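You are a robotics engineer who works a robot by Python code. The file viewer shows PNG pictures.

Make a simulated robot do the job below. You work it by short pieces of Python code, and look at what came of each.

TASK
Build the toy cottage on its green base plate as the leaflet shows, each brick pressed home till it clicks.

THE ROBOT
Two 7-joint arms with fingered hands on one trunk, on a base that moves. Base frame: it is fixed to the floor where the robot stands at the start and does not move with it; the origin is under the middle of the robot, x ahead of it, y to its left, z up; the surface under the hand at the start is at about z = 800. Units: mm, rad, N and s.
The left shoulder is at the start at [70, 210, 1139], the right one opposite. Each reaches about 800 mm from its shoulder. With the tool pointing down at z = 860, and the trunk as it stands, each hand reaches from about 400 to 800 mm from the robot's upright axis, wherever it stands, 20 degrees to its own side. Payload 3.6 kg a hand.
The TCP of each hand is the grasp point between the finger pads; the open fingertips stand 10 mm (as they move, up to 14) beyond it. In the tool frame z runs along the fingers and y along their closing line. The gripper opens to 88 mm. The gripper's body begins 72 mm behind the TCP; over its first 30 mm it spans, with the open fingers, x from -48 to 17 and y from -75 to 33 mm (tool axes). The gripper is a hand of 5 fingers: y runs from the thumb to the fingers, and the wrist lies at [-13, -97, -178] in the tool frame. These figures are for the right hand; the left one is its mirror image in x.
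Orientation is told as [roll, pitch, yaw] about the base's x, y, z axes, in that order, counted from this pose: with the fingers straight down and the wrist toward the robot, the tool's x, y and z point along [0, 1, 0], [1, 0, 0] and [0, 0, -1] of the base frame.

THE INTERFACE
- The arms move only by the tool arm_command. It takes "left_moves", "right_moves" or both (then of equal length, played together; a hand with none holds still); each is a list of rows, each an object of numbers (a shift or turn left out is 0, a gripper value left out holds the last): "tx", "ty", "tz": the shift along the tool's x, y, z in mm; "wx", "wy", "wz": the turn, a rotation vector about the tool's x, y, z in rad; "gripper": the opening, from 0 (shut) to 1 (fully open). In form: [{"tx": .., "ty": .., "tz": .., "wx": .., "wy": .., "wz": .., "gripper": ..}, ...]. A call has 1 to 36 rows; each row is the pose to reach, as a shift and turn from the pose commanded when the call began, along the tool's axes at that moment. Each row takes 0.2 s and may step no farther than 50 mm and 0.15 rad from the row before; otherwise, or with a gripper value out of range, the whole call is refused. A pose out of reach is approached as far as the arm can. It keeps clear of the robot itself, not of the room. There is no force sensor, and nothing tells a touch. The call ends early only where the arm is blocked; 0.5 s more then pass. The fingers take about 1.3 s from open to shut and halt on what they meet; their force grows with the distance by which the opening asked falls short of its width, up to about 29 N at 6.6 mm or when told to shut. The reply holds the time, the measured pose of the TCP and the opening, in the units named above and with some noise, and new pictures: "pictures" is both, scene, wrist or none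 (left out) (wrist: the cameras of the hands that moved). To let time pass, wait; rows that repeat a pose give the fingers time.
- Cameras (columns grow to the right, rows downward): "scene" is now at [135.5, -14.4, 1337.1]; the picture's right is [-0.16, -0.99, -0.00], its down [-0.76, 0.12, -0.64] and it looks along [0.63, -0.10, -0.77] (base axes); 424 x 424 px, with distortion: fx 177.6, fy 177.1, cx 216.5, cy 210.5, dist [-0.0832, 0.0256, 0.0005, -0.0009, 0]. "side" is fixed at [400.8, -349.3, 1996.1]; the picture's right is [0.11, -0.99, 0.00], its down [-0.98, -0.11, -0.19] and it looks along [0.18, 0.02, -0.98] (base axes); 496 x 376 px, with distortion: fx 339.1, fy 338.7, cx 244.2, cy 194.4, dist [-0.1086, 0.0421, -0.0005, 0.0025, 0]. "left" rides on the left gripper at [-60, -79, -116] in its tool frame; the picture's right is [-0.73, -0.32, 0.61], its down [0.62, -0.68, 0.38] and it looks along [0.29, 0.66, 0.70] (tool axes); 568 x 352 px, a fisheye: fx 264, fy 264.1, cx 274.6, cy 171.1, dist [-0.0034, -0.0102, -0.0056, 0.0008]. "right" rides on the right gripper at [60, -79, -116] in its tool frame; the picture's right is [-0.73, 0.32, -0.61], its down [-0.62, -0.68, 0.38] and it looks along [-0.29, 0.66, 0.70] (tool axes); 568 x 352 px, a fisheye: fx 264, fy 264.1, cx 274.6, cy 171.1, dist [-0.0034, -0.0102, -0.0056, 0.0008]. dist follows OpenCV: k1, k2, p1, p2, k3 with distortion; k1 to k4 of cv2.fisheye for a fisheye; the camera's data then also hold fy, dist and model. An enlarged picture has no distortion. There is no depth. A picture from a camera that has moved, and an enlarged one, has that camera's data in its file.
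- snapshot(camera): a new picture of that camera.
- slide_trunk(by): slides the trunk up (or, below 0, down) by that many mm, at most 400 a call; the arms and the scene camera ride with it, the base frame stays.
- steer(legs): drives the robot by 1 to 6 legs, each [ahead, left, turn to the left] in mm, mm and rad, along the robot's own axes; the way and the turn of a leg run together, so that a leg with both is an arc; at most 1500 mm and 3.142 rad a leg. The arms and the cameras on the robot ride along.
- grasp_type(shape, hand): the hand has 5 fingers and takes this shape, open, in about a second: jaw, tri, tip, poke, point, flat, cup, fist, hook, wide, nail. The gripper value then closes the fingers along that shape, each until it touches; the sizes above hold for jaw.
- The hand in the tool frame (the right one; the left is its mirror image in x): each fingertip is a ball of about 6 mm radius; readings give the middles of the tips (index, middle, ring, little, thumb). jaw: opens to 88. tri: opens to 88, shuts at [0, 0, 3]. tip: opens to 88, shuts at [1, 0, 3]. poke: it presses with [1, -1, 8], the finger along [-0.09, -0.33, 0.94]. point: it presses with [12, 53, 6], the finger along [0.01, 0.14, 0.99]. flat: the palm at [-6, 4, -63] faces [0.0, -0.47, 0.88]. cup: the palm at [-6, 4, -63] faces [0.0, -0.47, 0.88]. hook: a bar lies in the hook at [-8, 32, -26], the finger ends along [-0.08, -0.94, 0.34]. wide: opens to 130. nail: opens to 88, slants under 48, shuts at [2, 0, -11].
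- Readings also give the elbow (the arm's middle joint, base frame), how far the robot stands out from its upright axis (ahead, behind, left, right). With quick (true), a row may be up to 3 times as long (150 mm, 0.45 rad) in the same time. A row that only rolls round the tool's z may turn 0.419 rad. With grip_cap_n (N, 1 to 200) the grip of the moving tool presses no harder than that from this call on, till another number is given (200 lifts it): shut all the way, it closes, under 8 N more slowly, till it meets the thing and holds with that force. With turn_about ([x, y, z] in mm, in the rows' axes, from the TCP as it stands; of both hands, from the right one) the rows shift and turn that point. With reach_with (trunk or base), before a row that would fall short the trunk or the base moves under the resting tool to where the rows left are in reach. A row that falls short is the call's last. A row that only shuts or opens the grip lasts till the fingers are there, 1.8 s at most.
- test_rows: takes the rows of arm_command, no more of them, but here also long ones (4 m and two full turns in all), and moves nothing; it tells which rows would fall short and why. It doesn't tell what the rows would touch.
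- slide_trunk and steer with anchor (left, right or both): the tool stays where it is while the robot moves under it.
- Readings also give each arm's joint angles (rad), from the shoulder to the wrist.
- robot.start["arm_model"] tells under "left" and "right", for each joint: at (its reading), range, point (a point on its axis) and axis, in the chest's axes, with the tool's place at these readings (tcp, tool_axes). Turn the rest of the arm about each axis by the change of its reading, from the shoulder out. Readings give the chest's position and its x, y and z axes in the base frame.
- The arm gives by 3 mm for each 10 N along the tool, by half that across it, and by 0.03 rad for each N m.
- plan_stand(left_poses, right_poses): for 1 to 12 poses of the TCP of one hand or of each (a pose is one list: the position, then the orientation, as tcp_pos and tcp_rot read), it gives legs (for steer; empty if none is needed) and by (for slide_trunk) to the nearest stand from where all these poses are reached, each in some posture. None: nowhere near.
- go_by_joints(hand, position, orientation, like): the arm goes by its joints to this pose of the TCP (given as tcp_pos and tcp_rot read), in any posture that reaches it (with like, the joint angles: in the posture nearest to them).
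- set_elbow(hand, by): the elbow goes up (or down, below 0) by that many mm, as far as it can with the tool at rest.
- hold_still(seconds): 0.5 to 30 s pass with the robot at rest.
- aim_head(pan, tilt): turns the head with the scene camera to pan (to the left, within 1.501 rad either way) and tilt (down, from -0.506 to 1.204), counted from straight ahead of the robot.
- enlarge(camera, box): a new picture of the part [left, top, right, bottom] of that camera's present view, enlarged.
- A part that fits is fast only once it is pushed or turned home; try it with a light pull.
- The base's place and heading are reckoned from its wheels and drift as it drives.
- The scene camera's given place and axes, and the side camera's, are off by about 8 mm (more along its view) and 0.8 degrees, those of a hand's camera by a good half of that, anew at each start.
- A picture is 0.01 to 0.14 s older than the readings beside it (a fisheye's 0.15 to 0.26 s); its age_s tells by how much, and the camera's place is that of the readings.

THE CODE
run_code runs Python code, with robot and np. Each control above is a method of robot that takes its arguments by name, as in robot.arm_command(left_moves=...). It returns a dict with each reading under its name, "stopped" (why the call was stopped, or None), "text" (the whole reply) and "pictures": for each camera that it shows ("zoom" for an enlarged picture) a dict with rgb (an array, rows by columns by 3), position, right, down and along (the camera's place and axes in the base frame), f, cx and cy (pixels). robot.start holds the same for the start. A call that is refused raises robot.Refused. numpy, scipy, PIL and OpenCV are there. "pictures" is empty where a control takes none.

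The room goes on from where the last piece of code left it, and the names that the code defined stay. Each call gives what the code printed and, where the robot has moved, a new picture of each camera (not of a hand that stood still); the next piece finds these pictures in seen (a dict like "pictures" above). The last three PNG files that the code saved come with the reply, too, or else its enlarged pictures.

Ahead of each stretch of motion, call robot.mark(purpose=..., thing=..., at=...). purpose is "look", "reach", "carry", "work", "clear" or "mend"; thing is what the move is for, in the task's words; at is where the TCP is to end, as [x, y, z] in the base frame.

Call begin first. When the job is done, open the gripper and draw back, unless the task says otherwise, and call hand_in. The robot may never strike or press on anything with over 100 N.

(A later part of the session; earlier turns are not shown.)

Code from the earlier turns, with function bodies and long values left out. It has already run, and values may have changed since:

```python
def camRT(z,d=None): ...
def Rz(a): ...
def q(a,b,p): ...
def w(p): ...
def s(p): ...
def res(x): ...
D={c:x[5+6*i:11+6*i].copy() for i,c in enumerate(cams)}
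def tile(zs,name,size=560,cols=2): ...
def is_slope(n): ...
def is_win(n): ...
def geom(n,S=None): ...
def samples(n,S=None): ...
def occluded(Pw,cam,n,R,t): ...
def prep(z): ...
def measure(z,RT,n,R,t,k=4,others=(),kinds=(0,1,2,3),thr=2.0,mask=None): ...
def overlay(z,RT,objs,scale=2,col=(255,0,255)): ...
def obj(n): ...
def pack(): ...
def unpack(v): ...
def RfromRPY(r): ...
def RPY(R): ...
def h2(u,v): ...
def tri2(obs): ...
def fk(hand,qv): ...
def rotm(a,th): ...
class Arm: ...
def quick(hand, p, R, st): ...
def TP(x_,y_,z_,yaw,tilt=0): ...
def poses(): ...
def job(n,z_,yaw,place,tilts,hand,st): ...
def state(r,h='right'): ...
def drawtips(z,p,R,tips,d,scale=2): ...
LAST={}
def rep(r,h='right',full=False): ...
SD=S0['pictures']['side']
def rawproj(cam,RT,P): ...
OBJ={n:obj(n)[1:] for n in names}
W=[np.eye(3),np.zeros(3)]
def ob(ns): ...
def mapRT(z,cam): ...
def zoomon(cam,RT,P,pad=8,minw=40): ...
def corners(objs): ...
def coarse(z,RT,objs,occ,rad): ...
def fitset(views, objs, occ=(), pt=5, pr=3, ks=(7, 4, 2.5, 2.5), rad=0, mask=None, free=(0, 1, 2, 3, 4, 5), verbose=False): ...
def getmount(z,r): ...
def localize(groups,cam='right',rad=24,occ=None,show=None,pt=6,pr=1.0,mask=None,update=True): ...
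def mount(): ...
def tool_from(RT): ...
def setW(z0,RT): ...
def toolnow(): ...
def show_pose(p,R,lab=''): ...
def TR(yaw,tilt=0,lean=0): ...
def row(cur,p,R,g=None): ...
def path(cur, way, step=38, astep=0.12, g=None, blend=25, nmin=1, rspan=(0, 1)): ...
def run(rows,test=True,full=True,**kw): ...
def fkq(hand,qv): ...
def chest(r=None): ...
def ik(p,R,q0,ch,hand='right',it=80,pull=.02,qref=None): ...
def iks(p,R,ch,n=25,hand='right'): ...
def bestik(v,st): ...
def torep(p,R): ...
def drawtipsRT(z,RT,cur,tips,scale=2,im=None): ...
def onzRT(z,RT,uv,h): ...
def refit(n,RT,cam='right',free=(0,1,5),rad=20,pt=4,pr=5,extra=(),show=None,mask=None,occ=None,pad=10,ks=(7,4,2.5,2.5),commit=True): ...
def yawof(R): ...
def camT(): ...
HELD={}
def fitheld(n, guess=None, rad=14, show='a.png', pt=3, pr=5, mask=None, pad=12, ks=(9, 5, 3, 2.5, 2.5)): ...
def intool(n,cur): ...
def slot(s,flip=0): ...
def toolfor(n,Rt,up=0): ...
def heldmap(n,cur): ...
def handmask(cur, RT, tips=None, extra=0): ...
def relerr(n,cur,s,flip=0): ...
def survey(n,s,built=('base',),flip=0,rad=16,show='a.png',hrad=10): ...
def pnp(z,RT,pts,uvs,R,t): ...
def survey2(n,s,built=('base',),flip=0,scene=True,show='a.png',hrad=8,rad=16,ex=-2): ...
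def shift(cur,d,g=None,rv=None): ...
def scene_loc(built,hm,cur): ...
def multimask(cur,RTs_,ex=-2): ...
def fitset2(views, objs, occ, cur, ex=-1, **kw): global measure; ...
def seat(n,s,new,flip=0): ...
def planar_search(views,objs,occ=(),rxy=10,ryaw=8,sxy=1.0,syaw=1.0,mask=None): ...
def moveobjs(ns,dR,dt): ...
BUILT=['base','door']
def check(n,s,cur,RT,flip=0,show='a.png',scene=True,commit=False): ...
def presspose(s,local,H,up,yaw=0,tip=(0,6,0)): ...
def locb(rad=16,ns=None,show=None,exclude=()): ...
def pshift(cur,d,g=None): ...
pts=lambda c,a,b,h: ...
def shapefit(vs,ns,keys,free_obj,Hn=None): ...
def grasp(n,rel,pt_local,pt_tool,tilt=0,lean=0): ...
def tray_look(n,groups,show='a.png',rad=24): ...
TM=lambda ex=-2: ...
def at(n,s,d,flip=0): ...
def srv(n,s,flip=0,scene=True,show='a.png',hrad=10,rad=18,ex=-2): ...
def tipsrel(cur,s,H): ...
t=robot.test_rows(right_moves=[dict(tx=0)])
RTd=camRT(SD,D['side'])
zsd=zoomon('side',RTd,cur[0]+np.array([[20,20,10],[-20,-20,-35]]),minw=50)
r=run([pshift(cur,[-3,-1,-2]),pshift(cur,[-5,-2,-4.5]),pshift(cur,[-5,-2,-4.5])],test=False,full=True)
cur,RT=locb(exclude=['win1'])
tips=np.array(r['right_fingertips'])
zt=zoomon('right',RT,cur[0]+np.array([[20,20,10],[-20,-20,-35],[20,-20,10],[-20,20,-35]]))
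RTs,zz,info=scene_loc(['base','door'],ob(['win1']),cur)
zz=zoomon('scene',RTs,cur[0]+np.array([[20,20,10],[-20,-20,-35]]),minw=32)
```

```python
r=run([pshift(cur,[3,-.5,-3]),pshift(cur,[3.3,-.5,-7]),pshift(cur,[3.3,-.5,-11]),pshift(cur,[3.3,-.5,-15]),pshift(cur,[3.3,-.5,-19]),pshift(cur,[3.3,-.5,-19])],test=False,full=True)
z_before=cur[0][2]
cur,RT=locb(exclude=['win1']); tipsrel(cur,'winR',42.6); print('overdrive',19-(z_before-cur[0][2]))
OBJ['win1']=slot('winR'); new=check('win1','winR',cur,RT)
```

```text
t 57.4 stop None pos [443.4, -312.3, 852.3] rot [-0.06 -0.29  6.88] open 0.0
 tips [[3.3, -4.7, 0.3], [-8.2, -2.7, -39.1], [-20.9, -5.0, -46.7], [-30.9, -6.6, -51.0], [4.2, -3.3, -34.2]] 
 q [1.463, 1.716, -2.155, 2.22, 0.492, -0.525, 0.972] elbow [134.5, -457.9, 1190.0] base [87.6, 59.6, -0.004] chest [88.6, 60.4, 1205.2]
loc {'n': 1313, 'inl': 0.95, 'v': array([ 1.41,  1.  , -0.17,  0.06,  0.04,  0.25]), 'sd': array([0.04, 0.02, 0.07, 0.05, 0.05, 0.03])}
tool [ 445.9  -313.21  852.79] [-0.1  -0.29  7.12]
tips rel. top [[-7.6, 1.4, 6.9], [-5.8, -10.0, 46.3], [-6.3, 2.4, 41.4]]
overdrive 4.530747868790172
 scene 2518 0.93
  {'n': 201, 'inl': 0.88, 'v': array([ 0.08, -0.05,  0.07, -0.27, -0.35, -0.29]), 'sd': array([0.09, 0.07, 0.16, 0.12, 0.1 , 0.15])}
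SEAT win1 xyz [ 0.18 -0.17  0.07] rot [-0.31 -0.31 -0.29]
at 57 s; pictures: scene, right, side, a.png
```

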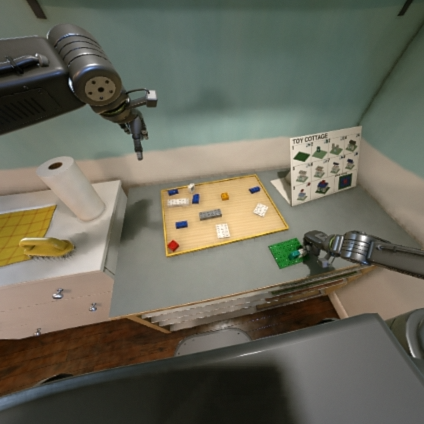

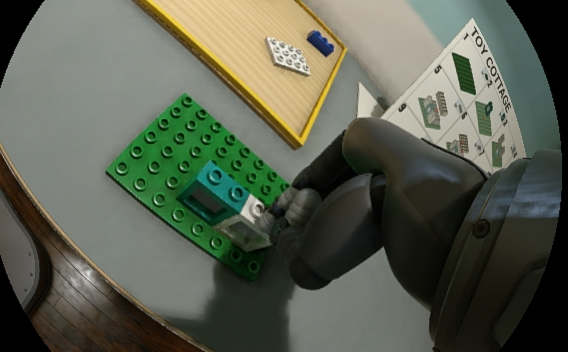

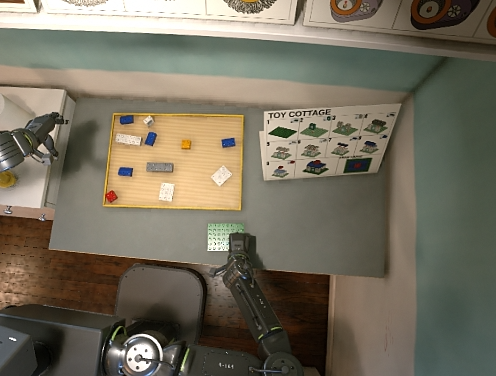

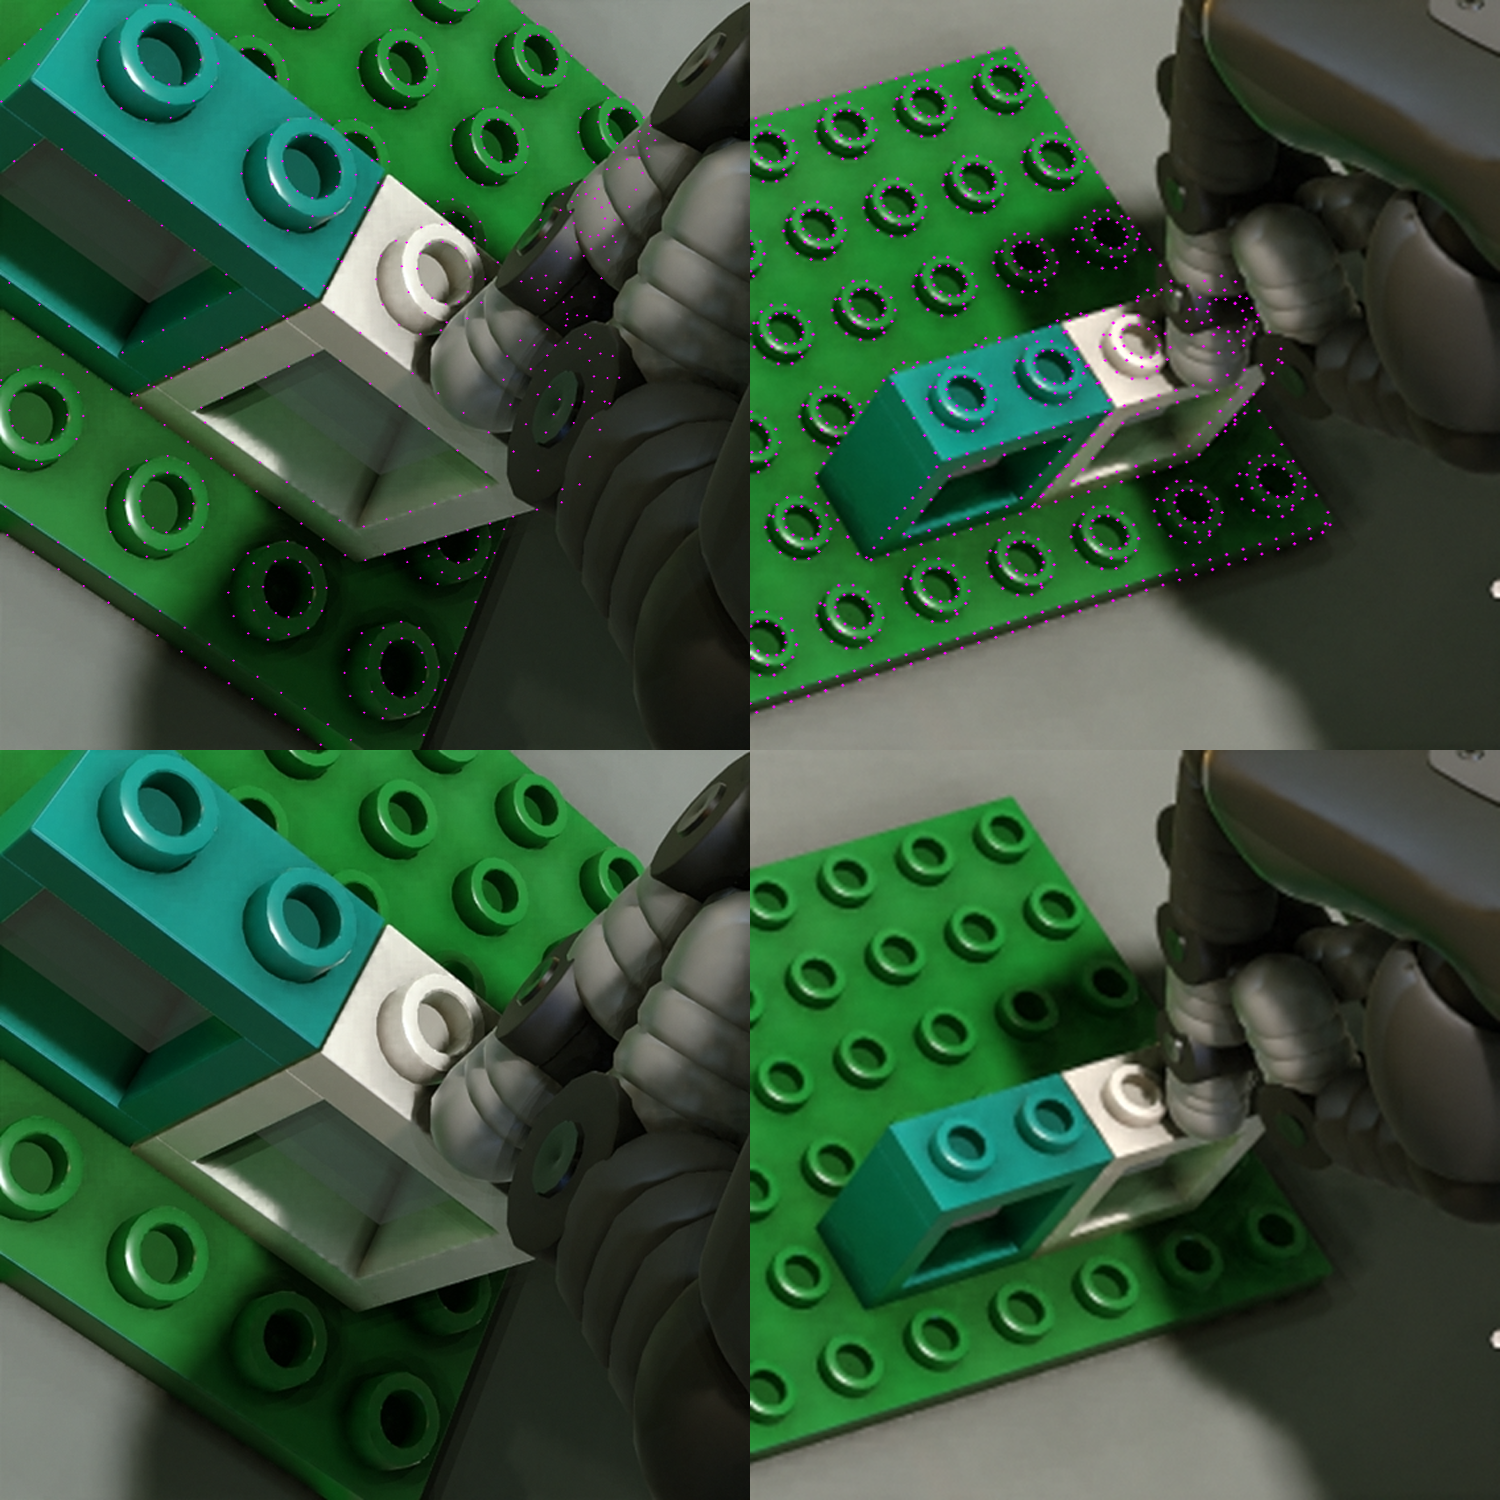

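```python
robot.mark(purpose='clear',thing='white window brick',at=[446,-313,905])
r=run([pshift(cur,[0,0,d]) for d in(7,18,36,55)],test=False,full=False)
tg=grasp('win2',0,(0,0,38.4),(0.8,0.3,4.3))
robot.mark(purpose='reach',thing='white window brick',at=tg[0].tolist())
r=rep(robot.grasp_type(shape='tri',hand='right'))
new=None
r=rep(robot.steer(legs=[[-18,6,0.80]]),full=True)
cur=toolnow(); show_pose(*cur)
hov=tg[0]+[0,0,18]
rows=path(cur,[hov+[-25,0,22],(hov,tg[1])],step=36,blend=30,g=(1,30/88,.0,.6))
print(len(rows),robot.test_rows(right_moves=rows+[row(cur,*tg)])['text'][:330])
```

```text
t 58.9 stop None pos [443.9, -312.0, 901.9] rot [-0.11  0.    6.82] open 0.0
t 59.8 stop None pos [443.9, -312.1, 901.7] rot [-0.06  0.    6.82] open 82.3
t 62.5 stop None pos [586.1, 52.9, 901.5] rot [-0.06  0.   52.48] open 86.8
 tips [[7.3, 45.8, 4.1], [-6.3, 50.2, 2.9], [-20.9, -5.0, -46.7], [-30.9, -6.6, -51.0], [0.4, -48.7, 1.1]] 
 q [1.436, 1.817, -1.955, 2.321, 0.77, -0.632, 0.738] elbow [449.9, -285.7, 1202.0] base [67.1, 58.0, 0.793] chest [72.9, 61.4, 1204.5]
 [585.95  52.76 901.88] [-0.2   0.06 52.79]
10 every row is in reach
right fingertips at the last pose, as now bent (base frame): [[884.0, 98.0, 842.0], [898.0, 92.0, 843.0], [871.0, 40.0, 893.0], [878.0, 33.0, 897.0], [826.0, 21.0, 844.0]]
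at 62 s; pictures: scene, right, left, side
```

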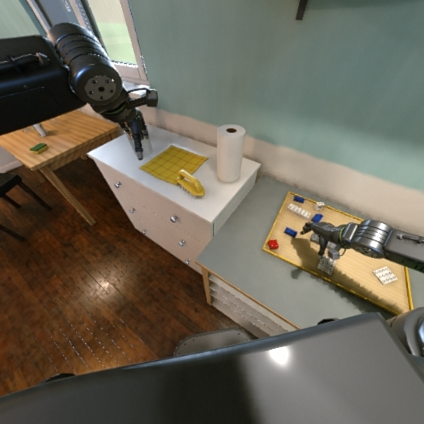

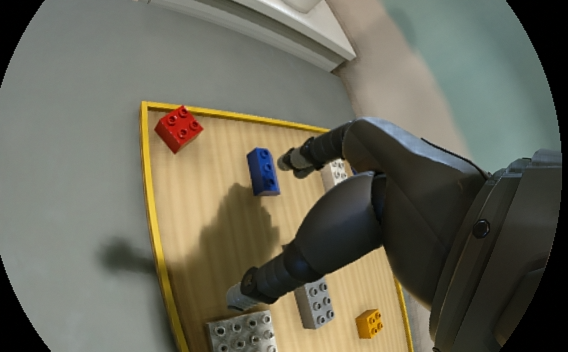

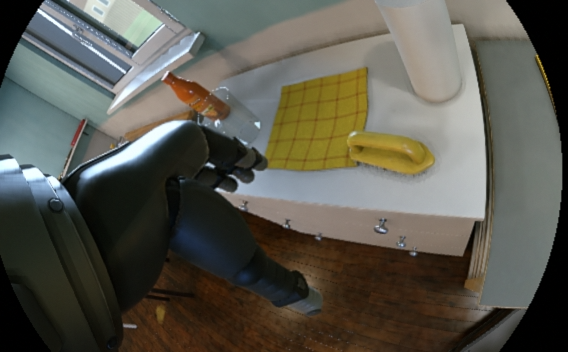

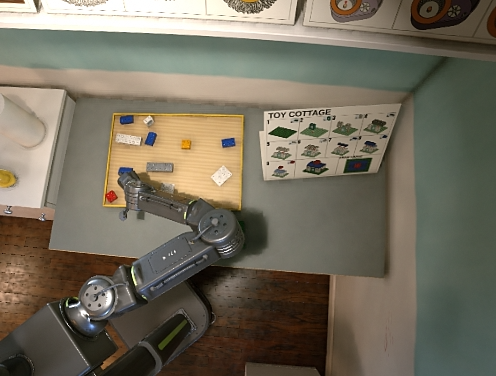

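```python
def tloc(groups,rad=40,pr=1.5):
    z0=robot.snapshot(camera='right')['pictures']['right']; RT=mapRT(z0,'right'); c0=tool_from(RT)
    RT,zs,z0=localize(groups,rad=rad,mask=handmask(c0,RT),pr=pr,pt=10); setW(z0,RT); cur=tool_from(RT); show_pose(*cur,'tool'); return cur,RT
cur,RT=tloc([['s1','red'],['plA','grey'],['orange']])
rows=path(cur,[hov+[-25,0,22],(hov,tg[1])],step=36,blend=30,g=(1,30/88,.0,.6)); rows+=rows[-1:]
r=run(rows,test=False)
cur,RT=tray_look('win2',[['white'],['s2'],['s3']])
```

```text
loc {'n': 1001, 'inl': 0.64, 'v': array([-0.34,  6.36, -0.63, -0.26, -0.53,  0.55]), 'sd': array([0.04, 0.03, 0.04, 0.04, 0.04, 0.02])}
tool [587.33  46.71 903.29] [ 0.38  0.17 52.24]
t 65.1 stop None pos [857.5, 67.0, 867.7] rot [-0.29 -0.29 49.27] open 29.5
 tips [[6.8, 20.8, 3.7], [-6.7, 21.4, 3.2], [-20.9, -5.0, -46.7], [-31.0, -7.1, -52.3], [0.1, -21.8, 1.8]] 
 q [1.302, 1.194, -1.761, 0.993, 2.072, -0.541, -0.532] elbow [558.8, -134.3, 1162.0] base [67.2, 58.0, 0.793] chest [74.3, 59.7, 1204.1]
loc {'n': 980, 'inl': 0.92, 'v': array([1.89, 2.19, 0.41, 0.1 , 0.18, 0.27]), 'sd': array([0.02, 0.02, 0.05, 0.05, 0.04, 0.01])}
tool [858.61  58.36 868.62] [-0.18 -0.11 48.75]
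win2 [859.69  61.01 802.68] [ 0.    0.   49.04] {'n': 139, 'inl': 0.81, 'v': array([0.06, 0.06, 0.  , 0.  , 0.  , 0.12]), 'sd': array([0.03, 0.02, 0.  , 0.  , 0.  , 0.16])}
at 65 s; pictures: scene, right, side, a.png
```

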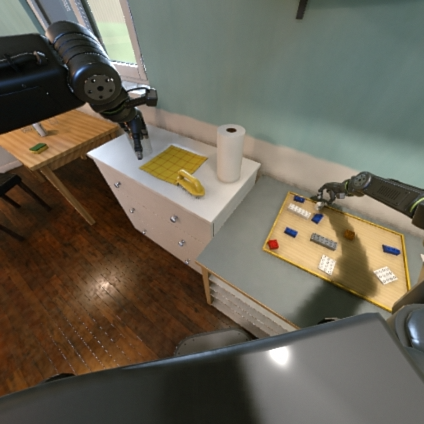

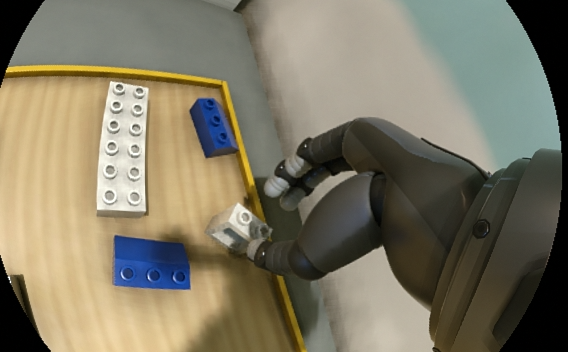

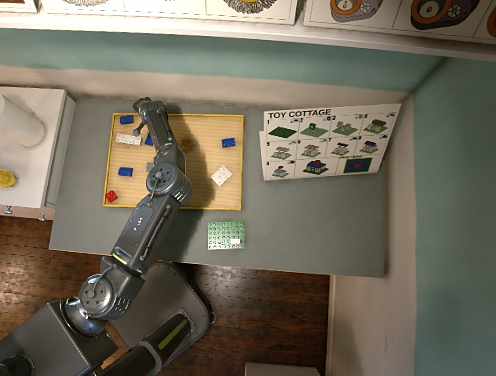

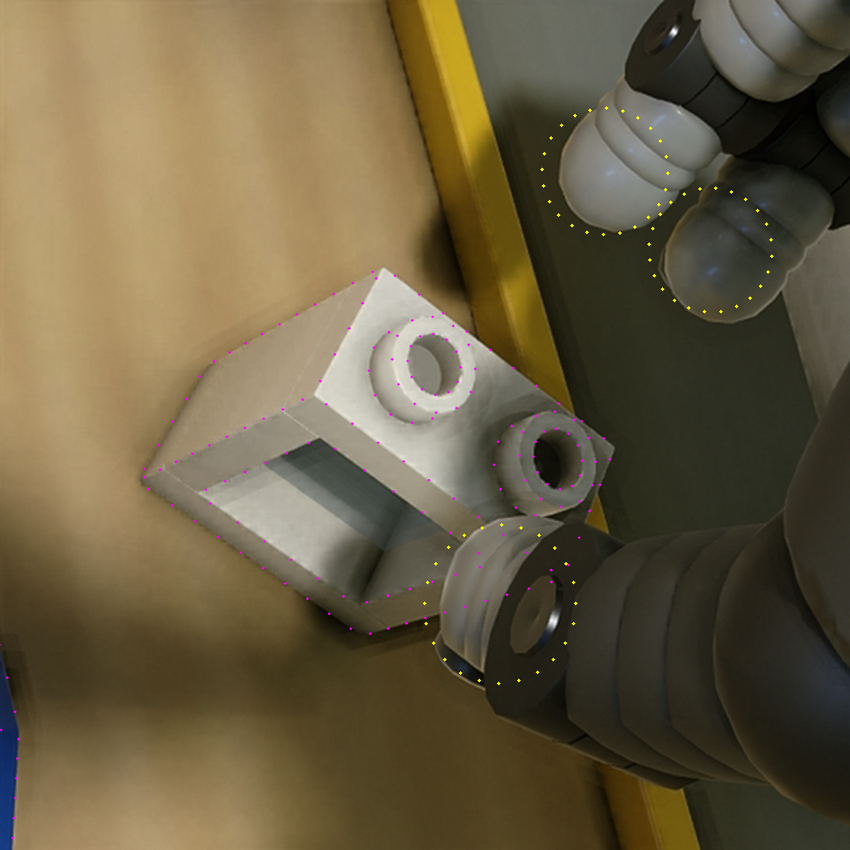

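```python
def go(cur,tg,step=8,g=None,**kw):
    rows=path(cur,[tg],step=step,g=g,astep=.06); rows+=rows[-1:]; return run(rows,test=False,full=False,**kw)
tg=grasp('win2',0,(0,0,38.4),(0.8,0.3,4.3))
r=go(cur,tg,g=(30/88,26/88,0,.7))
cur,RT=tray_look('win2',[['white'],['s2'],['s3']],rad=12,show='a.png')
e=(OBJ['win2'][1]+[0,0,38.4]-cur[0])@cur[1]; print('top in tool',e)
```

```text
t 67.0 stop None pos [859.5, 69.1, 842.4] rot [-0.34 -0.17 49.45] open 26.1
loc {'n': 966, 'inl': 0.89, 'v': array([-2.31, -0.74, -0.35,  0.03,  0.16,  0.13]), 'sd': array([0.02, 0.02, 0.04, 0.04, 0.04, 0.01])}
tool [861.85  60.47 842.1 ] [-0.28 -0.07 48.77]
win2 [859.8   60.99 802.68] [ 0.    0.   49.05] {'n': 134, 'inl': 0.84, 'v': array([ 0.1 , -0.02,  0.  ,  0.  ,  0.  ,  0.02]), 'sd': array([0.03, 0.02, 0.  , 0.  , 0.  , 0.16])}
top in tool [ 1.89 -0.96  1.01]
at 67 s; pictures: scene, right, side, a.png
```

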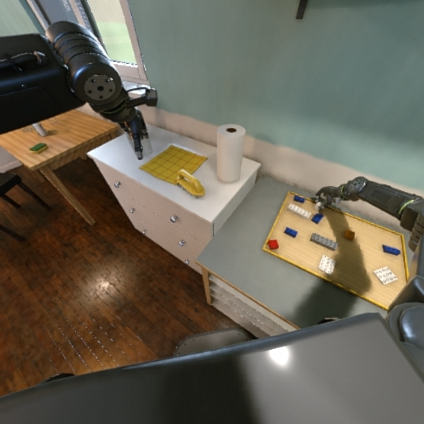

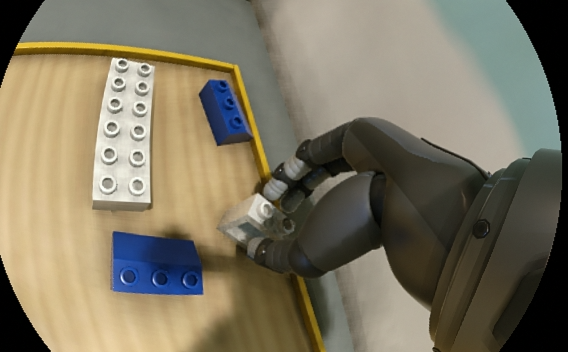

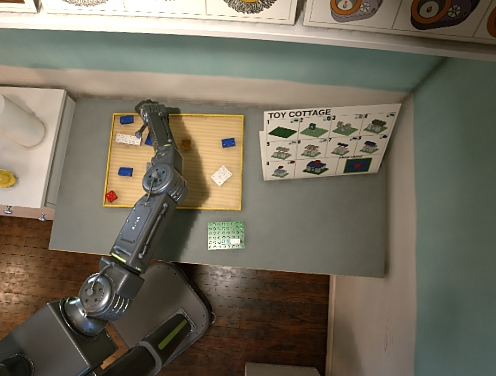

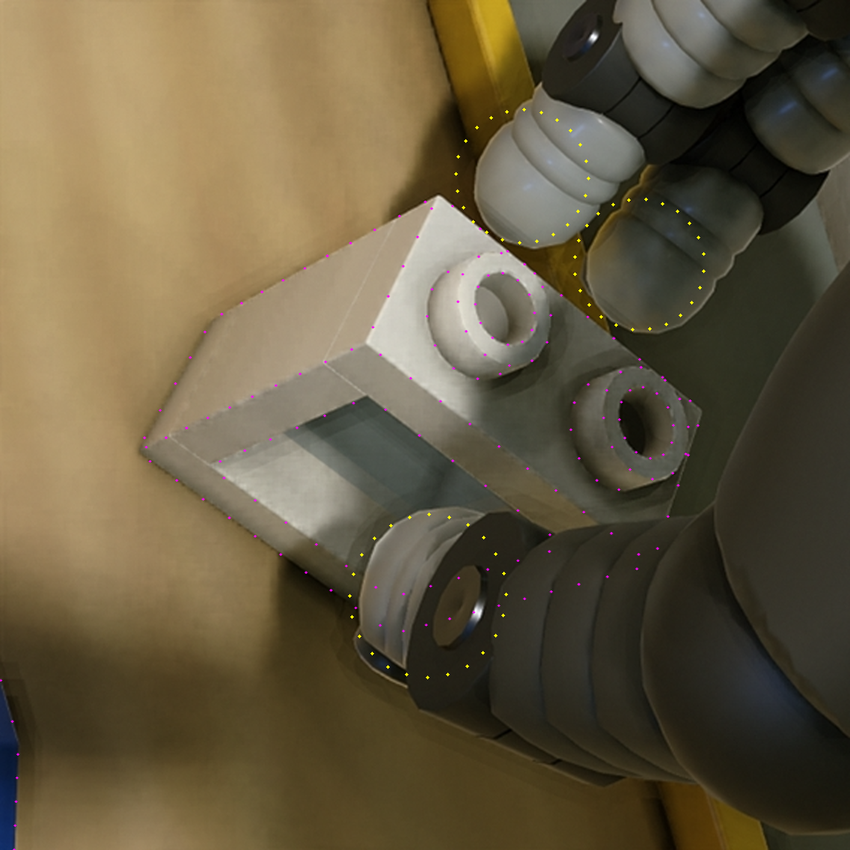

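```python
r=run([dict(tx=1,ty=-1.2,tz=-3.5)]*2,test=False,full=False)
cur,RT=tray_look('win2',[['white'],['s2'],['s3']],rad=12,show='b.png')
e=(OBJ['win2'][1]+[0,0,38.4]-cur[0])@cur[1]; print('top in tool',e)
if 3.4<e[2]<5.6 and abs(e[1])<2.5:
    r=run([dict(gripper=0)],test=False,grip_cap_n=10)
    z=fitheld('win2',intool('win2',cur),rad=24,mask=TM()); print('top in tool',HELD['win2'][1]+HELD['win2'][0]@[0,0,38.4])
```

```text
t 67.7 stop None pos [858.7, 68.3, 844.4] rot [-0.34 -0.17 49.45] open 26.1
loc {'n': 959, 'inl': 0.9, 'v': array([ 0.02,  0.63,  1.8 ,  0.07,  0.02, -0.07]), 'sd': array([0.02, 0.02, 0.04, 0.04, 0.04, 0.01])}
tool [860.29  60.48 844.37] [-0.35 -0.08 48.82]
win2 [859.66  61.07 802.68] [ 0.    0.   49.01] {'n': 132, 'inl': 0.77, 'v': array([-0.14,  0.08,  0.  ,  0.  ,  0.  , -0.04]), 'sd': array([0.03, 0.03, 0.  , 0.  , 0.  , 0.17])}
top in tool [0.88 0.03 3.28]
at 68 s; pictures: scene, right, side, b.png
```

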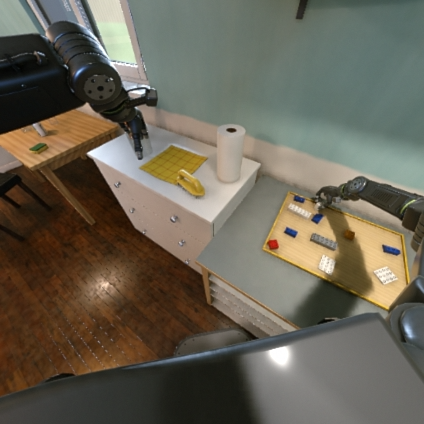

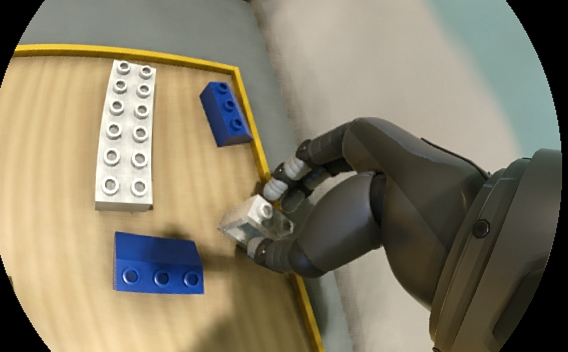

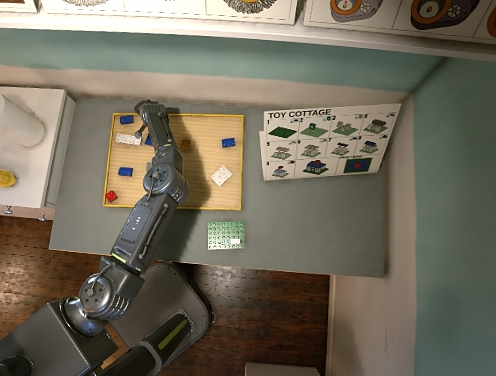

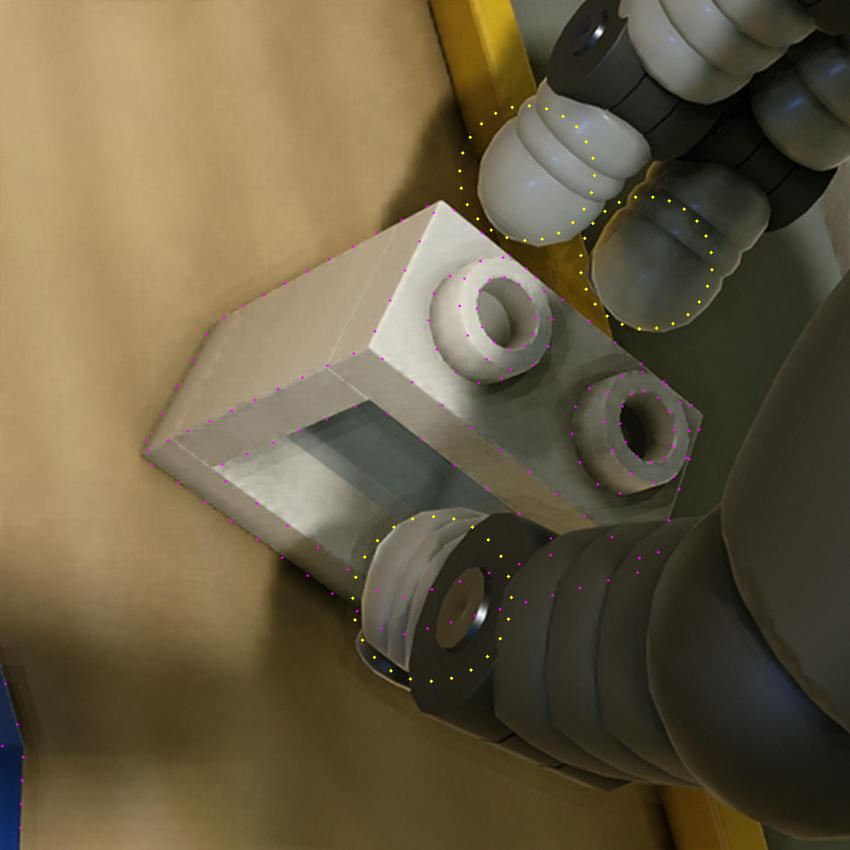

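```python
r=run([dict(tz=-1.2),dict(tz=-1.2,gripper=0)],test=False,grip_cap_n=10)
Rh,th=intool('win2',cur); z=fitheld('win2',(Rh,th+[0,0,1.2]),rad=24,mask=TM()); print('top in tool',HELD['win2'][1]+HELD['win2'][0]@[0,0,38.4])
```

```text
t 69.0 stop None pos [859.3, 69.6, 845.4] rot [-0.34 -0.17 49.45] open 12.1
 tips [[6.6, 11.6, 4.2], [-7.5, 11.1, 3.3], [-20.6, -5.9, -47.5], [-30.1, -6.2, -54.7], [-0.3, -13.4, 2.4]] 
 q [1.225, 1.154, -1.719, 0.93, 2.124, -0.52, -0.595] elbow [561.5, -124.5, 1151.1] base [67.2, 58.0, 0.793] chest [74.5, 59.9, 1204.0]
held win2 t [ 0.06 -0.25 44.21] zaxis [-0.003, -0.018, -1.0] {'n': 127, 'inl': 0.87, 'v': array([-1.  , -0.6 ,  1.33, -1.15, -0.18, -1.57]), 'sd': array([0.1 , 0.14, 0.24, 0.12, 0.12, 0.17])}
top in tool [-0.06 -0.96  5.82]
at 69 s; pictures: scene, right, side, a.png
```

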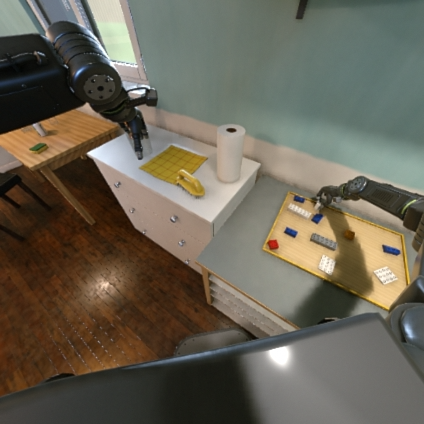

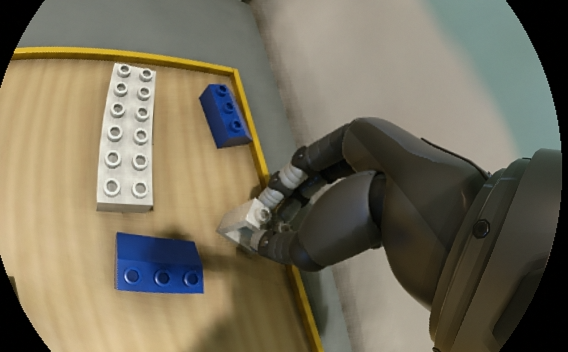

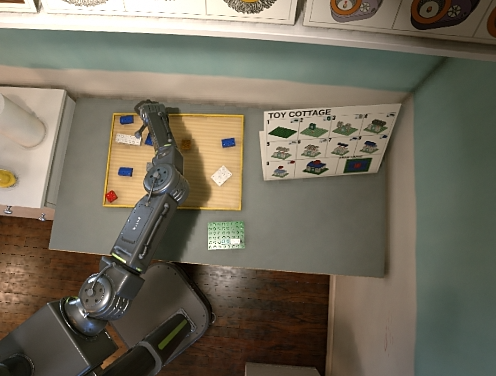

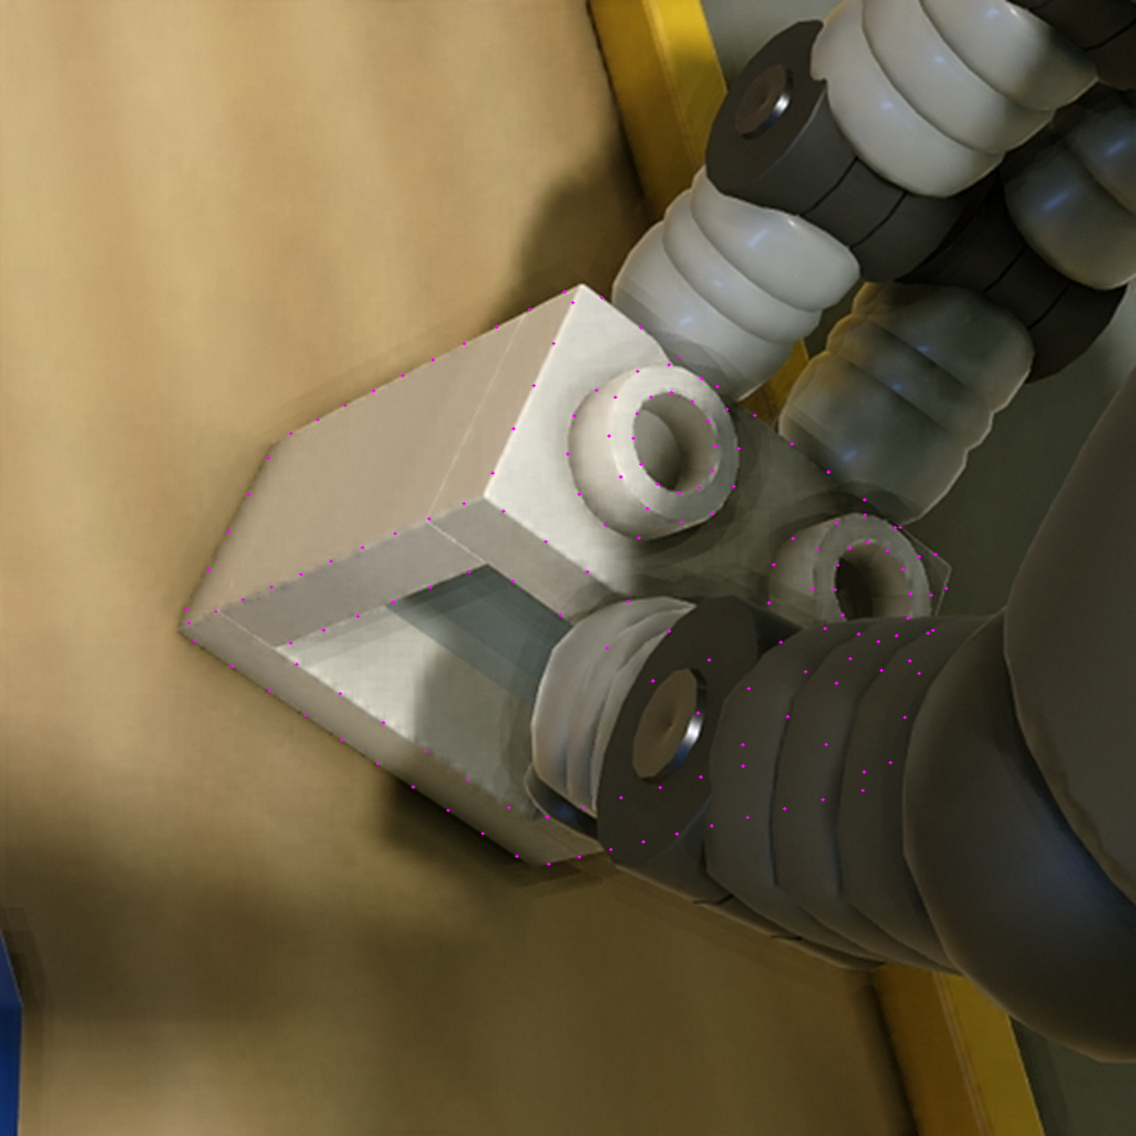

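```python
cur=toolnow(); del OBJ['win2']; OBJ['win1']=slot('winR')
def pre_turn(tg,dth):
    # the pose which a base turn by dth carries onto tg
    bx,by,_=LAST['r']['robot x, y, heading']; c=W[0]@np.array([bx,by,0.])+W[1]; c[2]=0; Rr=Rz(-dth)
    return c+Rr@(tg[0]-c),Rr@tg[1]
tg=at('win2','winL',(0,10,54)); pt=pre_turn(tg,-0.793); show_pose(*pt)
robot.mark(purpose='carry',thing='white window brick',at=at('win2','winL',(0,0,0))[0].tolist())
rows=path(cur,[cur[0]+[0,0,52],pt],step=32,blend=28)
r=run(rows)
if r['right_opening']>9:
    r=rep(robot.steer(legs=[[0,0,-0.793]]),full=True)
    zh=fitheld('win2',rad=24,mask=TM(),show='a.png'); print('top in tool',HELD['win2'][1]+HELD['win2'][0]@[0,0,38.4])
```

```text
[538.78 116.43 901.19] [-0.19  1.06 50.72]
test: every row is in reach
right fingertips at the last pose, as now bent (base frame): [[537.0, 135.0, 897.0], [549.0, 126.0, 897.0], [549.0, 105.0, 948.0], [555.0, 99.0, 954.0], [528.0, 112.0, 898.0]]
t 73.4 stop None pos [536.2, 122.4, 901.6] rot [-0.06  0.69 51.28] open 12.8
 tips [[7.0, 10.0, 2.6], [-6.7, 11.2, 3.1], [-20.3, -4.9, -55.1], [-31.3, -5.3, -58.9], [1.8, -13.3, 2.0]] 
 q [1.302, 1.557, -1.843, 2.445, 0.517, -0.892, 1.175] elbow [508.2, -231.5, 1187.8] base [67.2, 58.0, 0.793] chest [73.8, 60.9, 1203.7]
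t 76.0 stop None pos [442.4, -227.4, 899.9] rot [-0.06  0.8   5.96] open 12.3
 tips [[7.0, 10.0, 2.6], [-6.7, 11.2, 3.1], [-20.7, -4.9, -54.5], [-31.3, -5.3, -58.9], [-0.2, -12.9, 2.0]] 
 q [1.302, 1.557, -1.845, 2.445, 0.515, -0.89, 1.175] elbow [168.2, -454.5, 1187.2] base [71.0, 58.2, 0.007] chest [72.7, 59.8, 1203.7]
held win2 t [ 0.5  -0.89 43.97] zaxis [-0.011, 0.024, -1.0] {'n': 126, 'inl': 0.78, 'v': array([ 0.28,  0.18, -0.24,  2.45,  0.47,  1.22]), 'sd': array([0.1 , 0.14, 0.25, 0.13, 0.11, 0.17])}
top in tool [0.06 0.04 5.58]
at 76 s; pictures: scene, right, left, side, a.png
```

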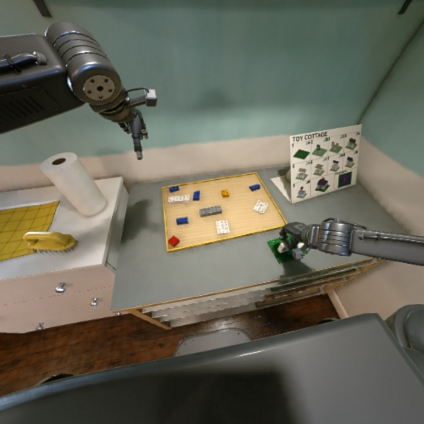

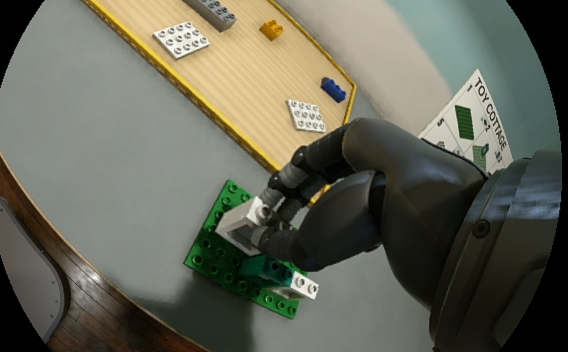

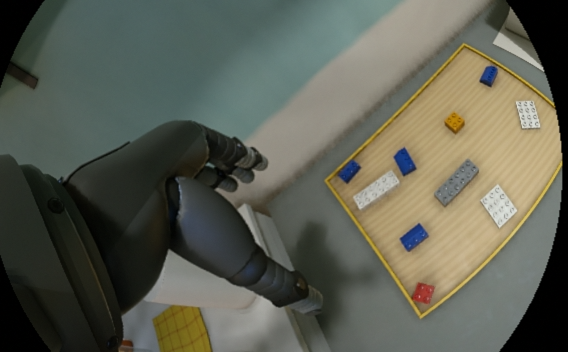

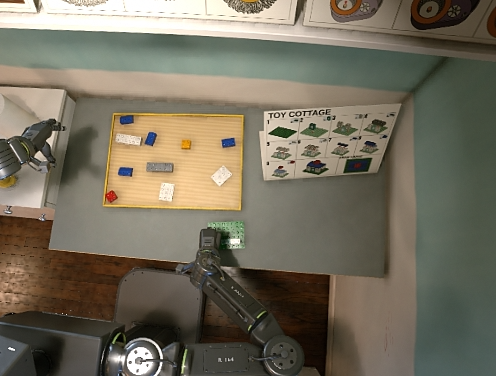

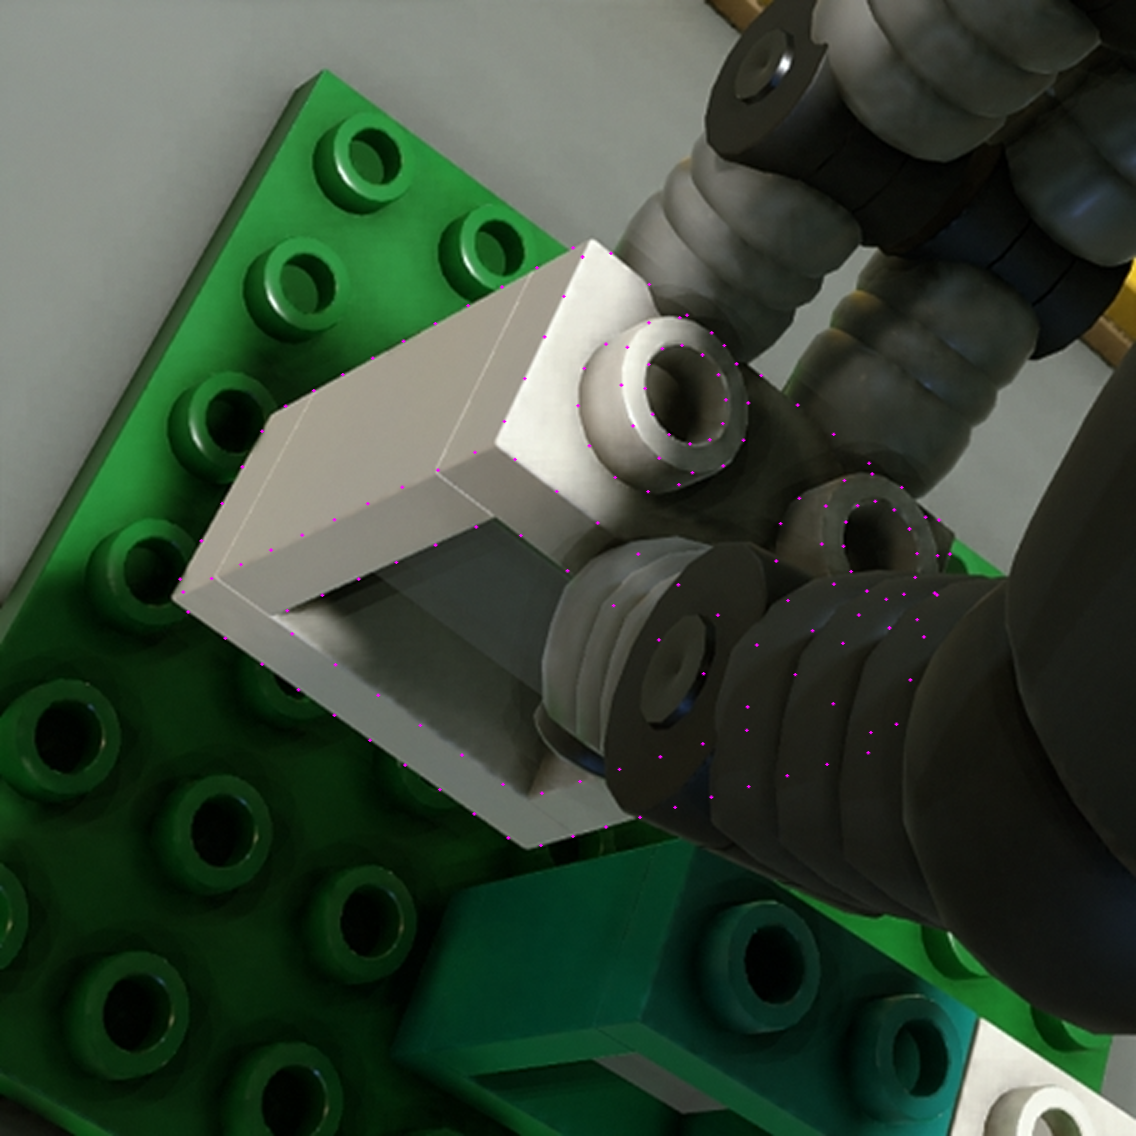

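```python
def rehouse(cur,RT,held=None,search=True,rxy=6,ryaw=3):
    occ=[heldmap(held,cur)] if held else []; hk=handmask(cur,RT)
    z=zoomon('right',RT,corners(ob(BUILT)),pad=12)
    if search: dR,dt,v=planar_search([(z,RT)],ob(BUILT),occ,rxy=rxy,ryaw=ryaw,mask=hk); moveobjs(BUILT,dR,dt)
    dR,dt,info=fitset([(z,RT)],ob(BUILT),occ,3,2,mask=hk,free=(0,1,5)); moveobjs(BUILT,dR,dt); print('house',OBJ['base'][1],round(yawof(OBJ['base'][0]),2),info['n'],info['inl'])
cur,RT=tloc([['plA','grey'],['plB','s4'],['orange']]); rehouse(cur,RT,'win2')
cur,RT=srv('win2','winL',show=None,scene=False)
r=go(cur,at('win2','winL',(0,4,9)),step=14)
cur,RT=srv('win2','winL')
```

```text
loc {'n': 1686, 'inl': 0.95, 'v': array([ -3.49, -10.  ,  -2.27,  -0.12,   0.27,  -0.67]), 'sd': array([0.05, 0.02, 0.03, 0.01, 0.01, 0.01])}
tool [ 444.25 -225.86  901.18] [0.   0.63 6.11]
house [ 474.47 -274.78  796.99] 8.77 837 0.93
loc 1597 0.92 [ 0.03 -0.1  -0.11 -0.01 -0.02 -0.  ]
tool [ 444.25 -225.77  901.3 ] [0.01 0.65 6.11]
held [ 0.43 -0.7  44.3 ] [-0.011, 0.026, -1.0] 127 0.77 [0.15 0.09 0.25 0.11 0.13 0.17]
ERR vs slot winL xyz [ 0.41 21.54 54.01] rot [ 0.73  2.1  -2.08]
t 77.6 stop None pos [443.0, -241.8, 855.4] rot [-0.69 -1.32  7.96] open 11.3
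loc 1199 0.93 [-0.4  -0.46 -0.79  0.09 -0.07 -0.18]
tool [ 445.64 -240.61  857.03] [-0.53 -1.33  8.14]
scene 1348 0.84
held [-0.79 -0.83 43.83] [0.01, 0.015, -1.0] 242 0.6 [0.1  0.06 0.16 0.1  0.12 0.16]
ERR vs slot winL xyz [ 0.89  4.97 10.2 ] rot [-1.12 -0.44  0.79]
at 78 s; pictures: scene, right, side, a.png
```

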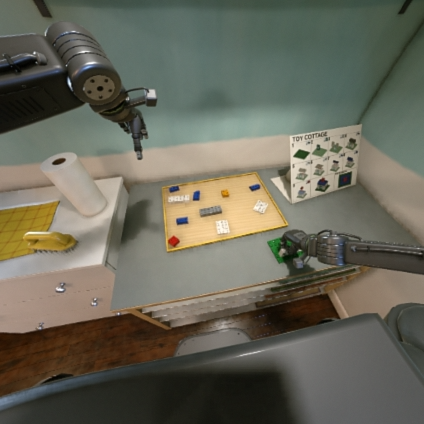

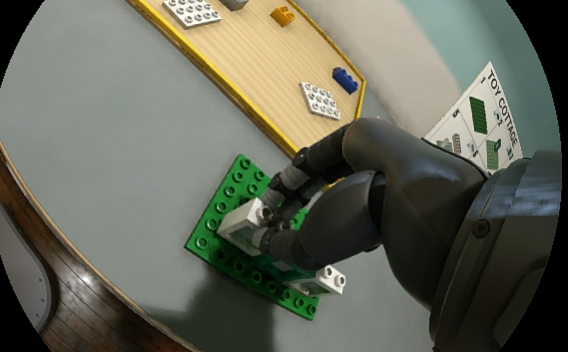

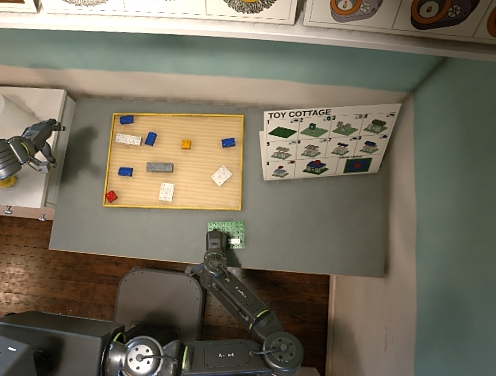

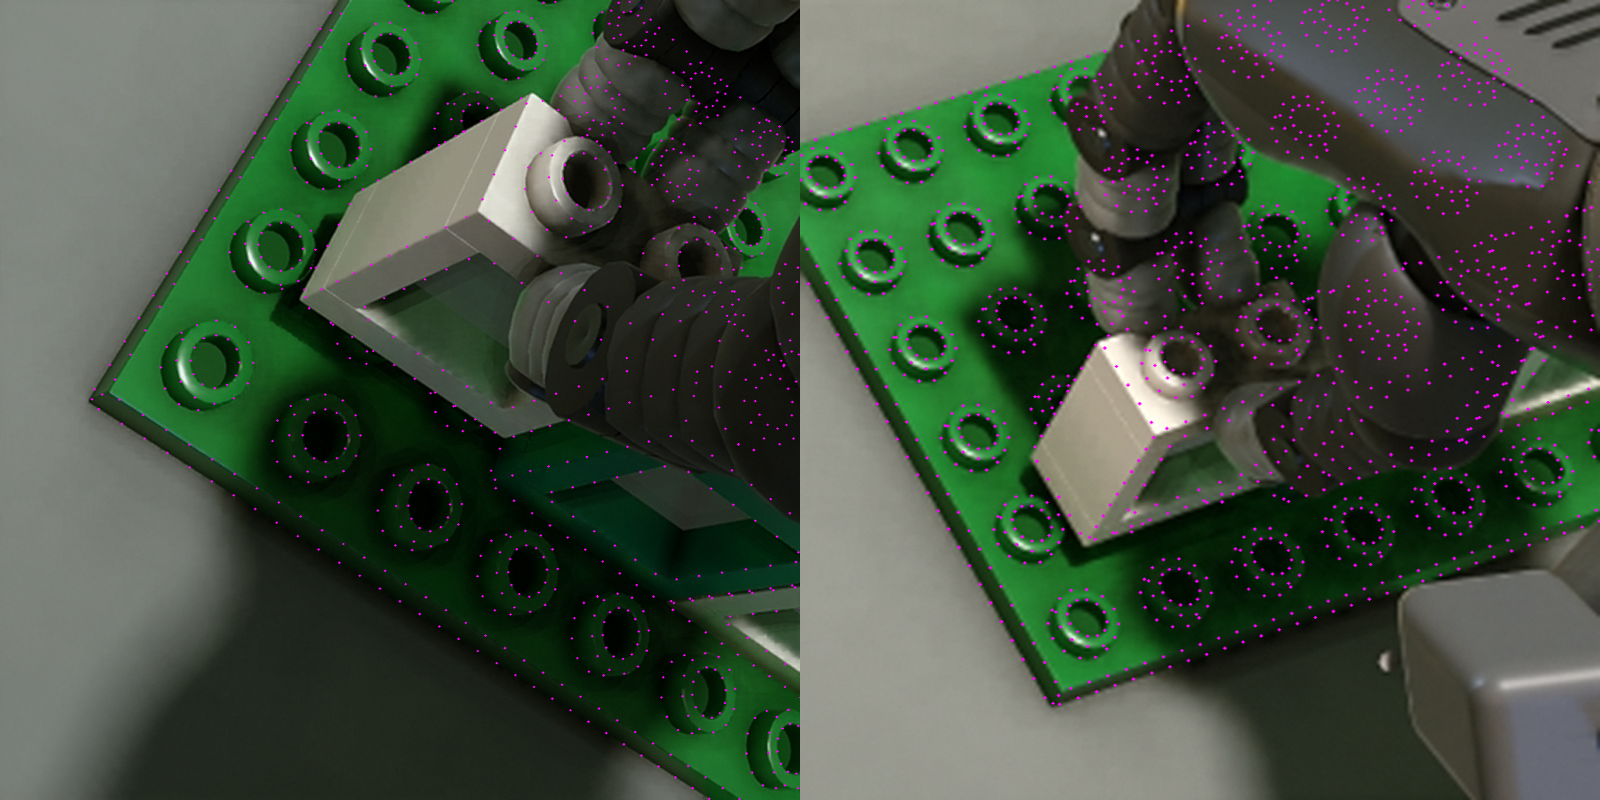

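```python
zh=fitheld('win2',rad=6,mask=TM(),show=None); relerr('win2',cur,'winL')
r=go(cur,at('win2','winL',(0,.5,6.8)),step=4)
cur,RT=srv('win2','winL')
```

```text
held win2 t [-0.96 -0.51 44.42] zaxis [0.008, 0.018, -1.0] {'n': 119, 'inl': 0.86, 'v': array([-0.21,  0.37,  0.59,  0.15,  0.12,  0.12]), 'sd': array([0.1 , 0.14, 0.25, 0.13, 0.11, 0.17])}
ERR vs slot winL xyz [1.22 4.79 9.62] rot [-1.   -0.29  0.68]
t 78.4 stop None pos [441.8, -249.2, 853.8] rot [-0.11 -1.38  7.51] open 11.3
loc 1237 0.93 [ 1.78 -0.44  0.15  0.2   0.02  0.05]
tool [ 445.27 -245.81  854.55] [-0.   -1.39  7.72]
scene 1470 0.89
held [-0.82 -0.86 43.7 ] [0.012, 0.014, -1.0] 231 0.58 [0.12 0.07 0.19 0.11 0.11 0.17]
ERR vs slot winL xyz [-0.27  0.26  7.85] rot [-0.69 -0.59 -0.  ]
at 78 s; pictures: scene, right, side, a.png
```

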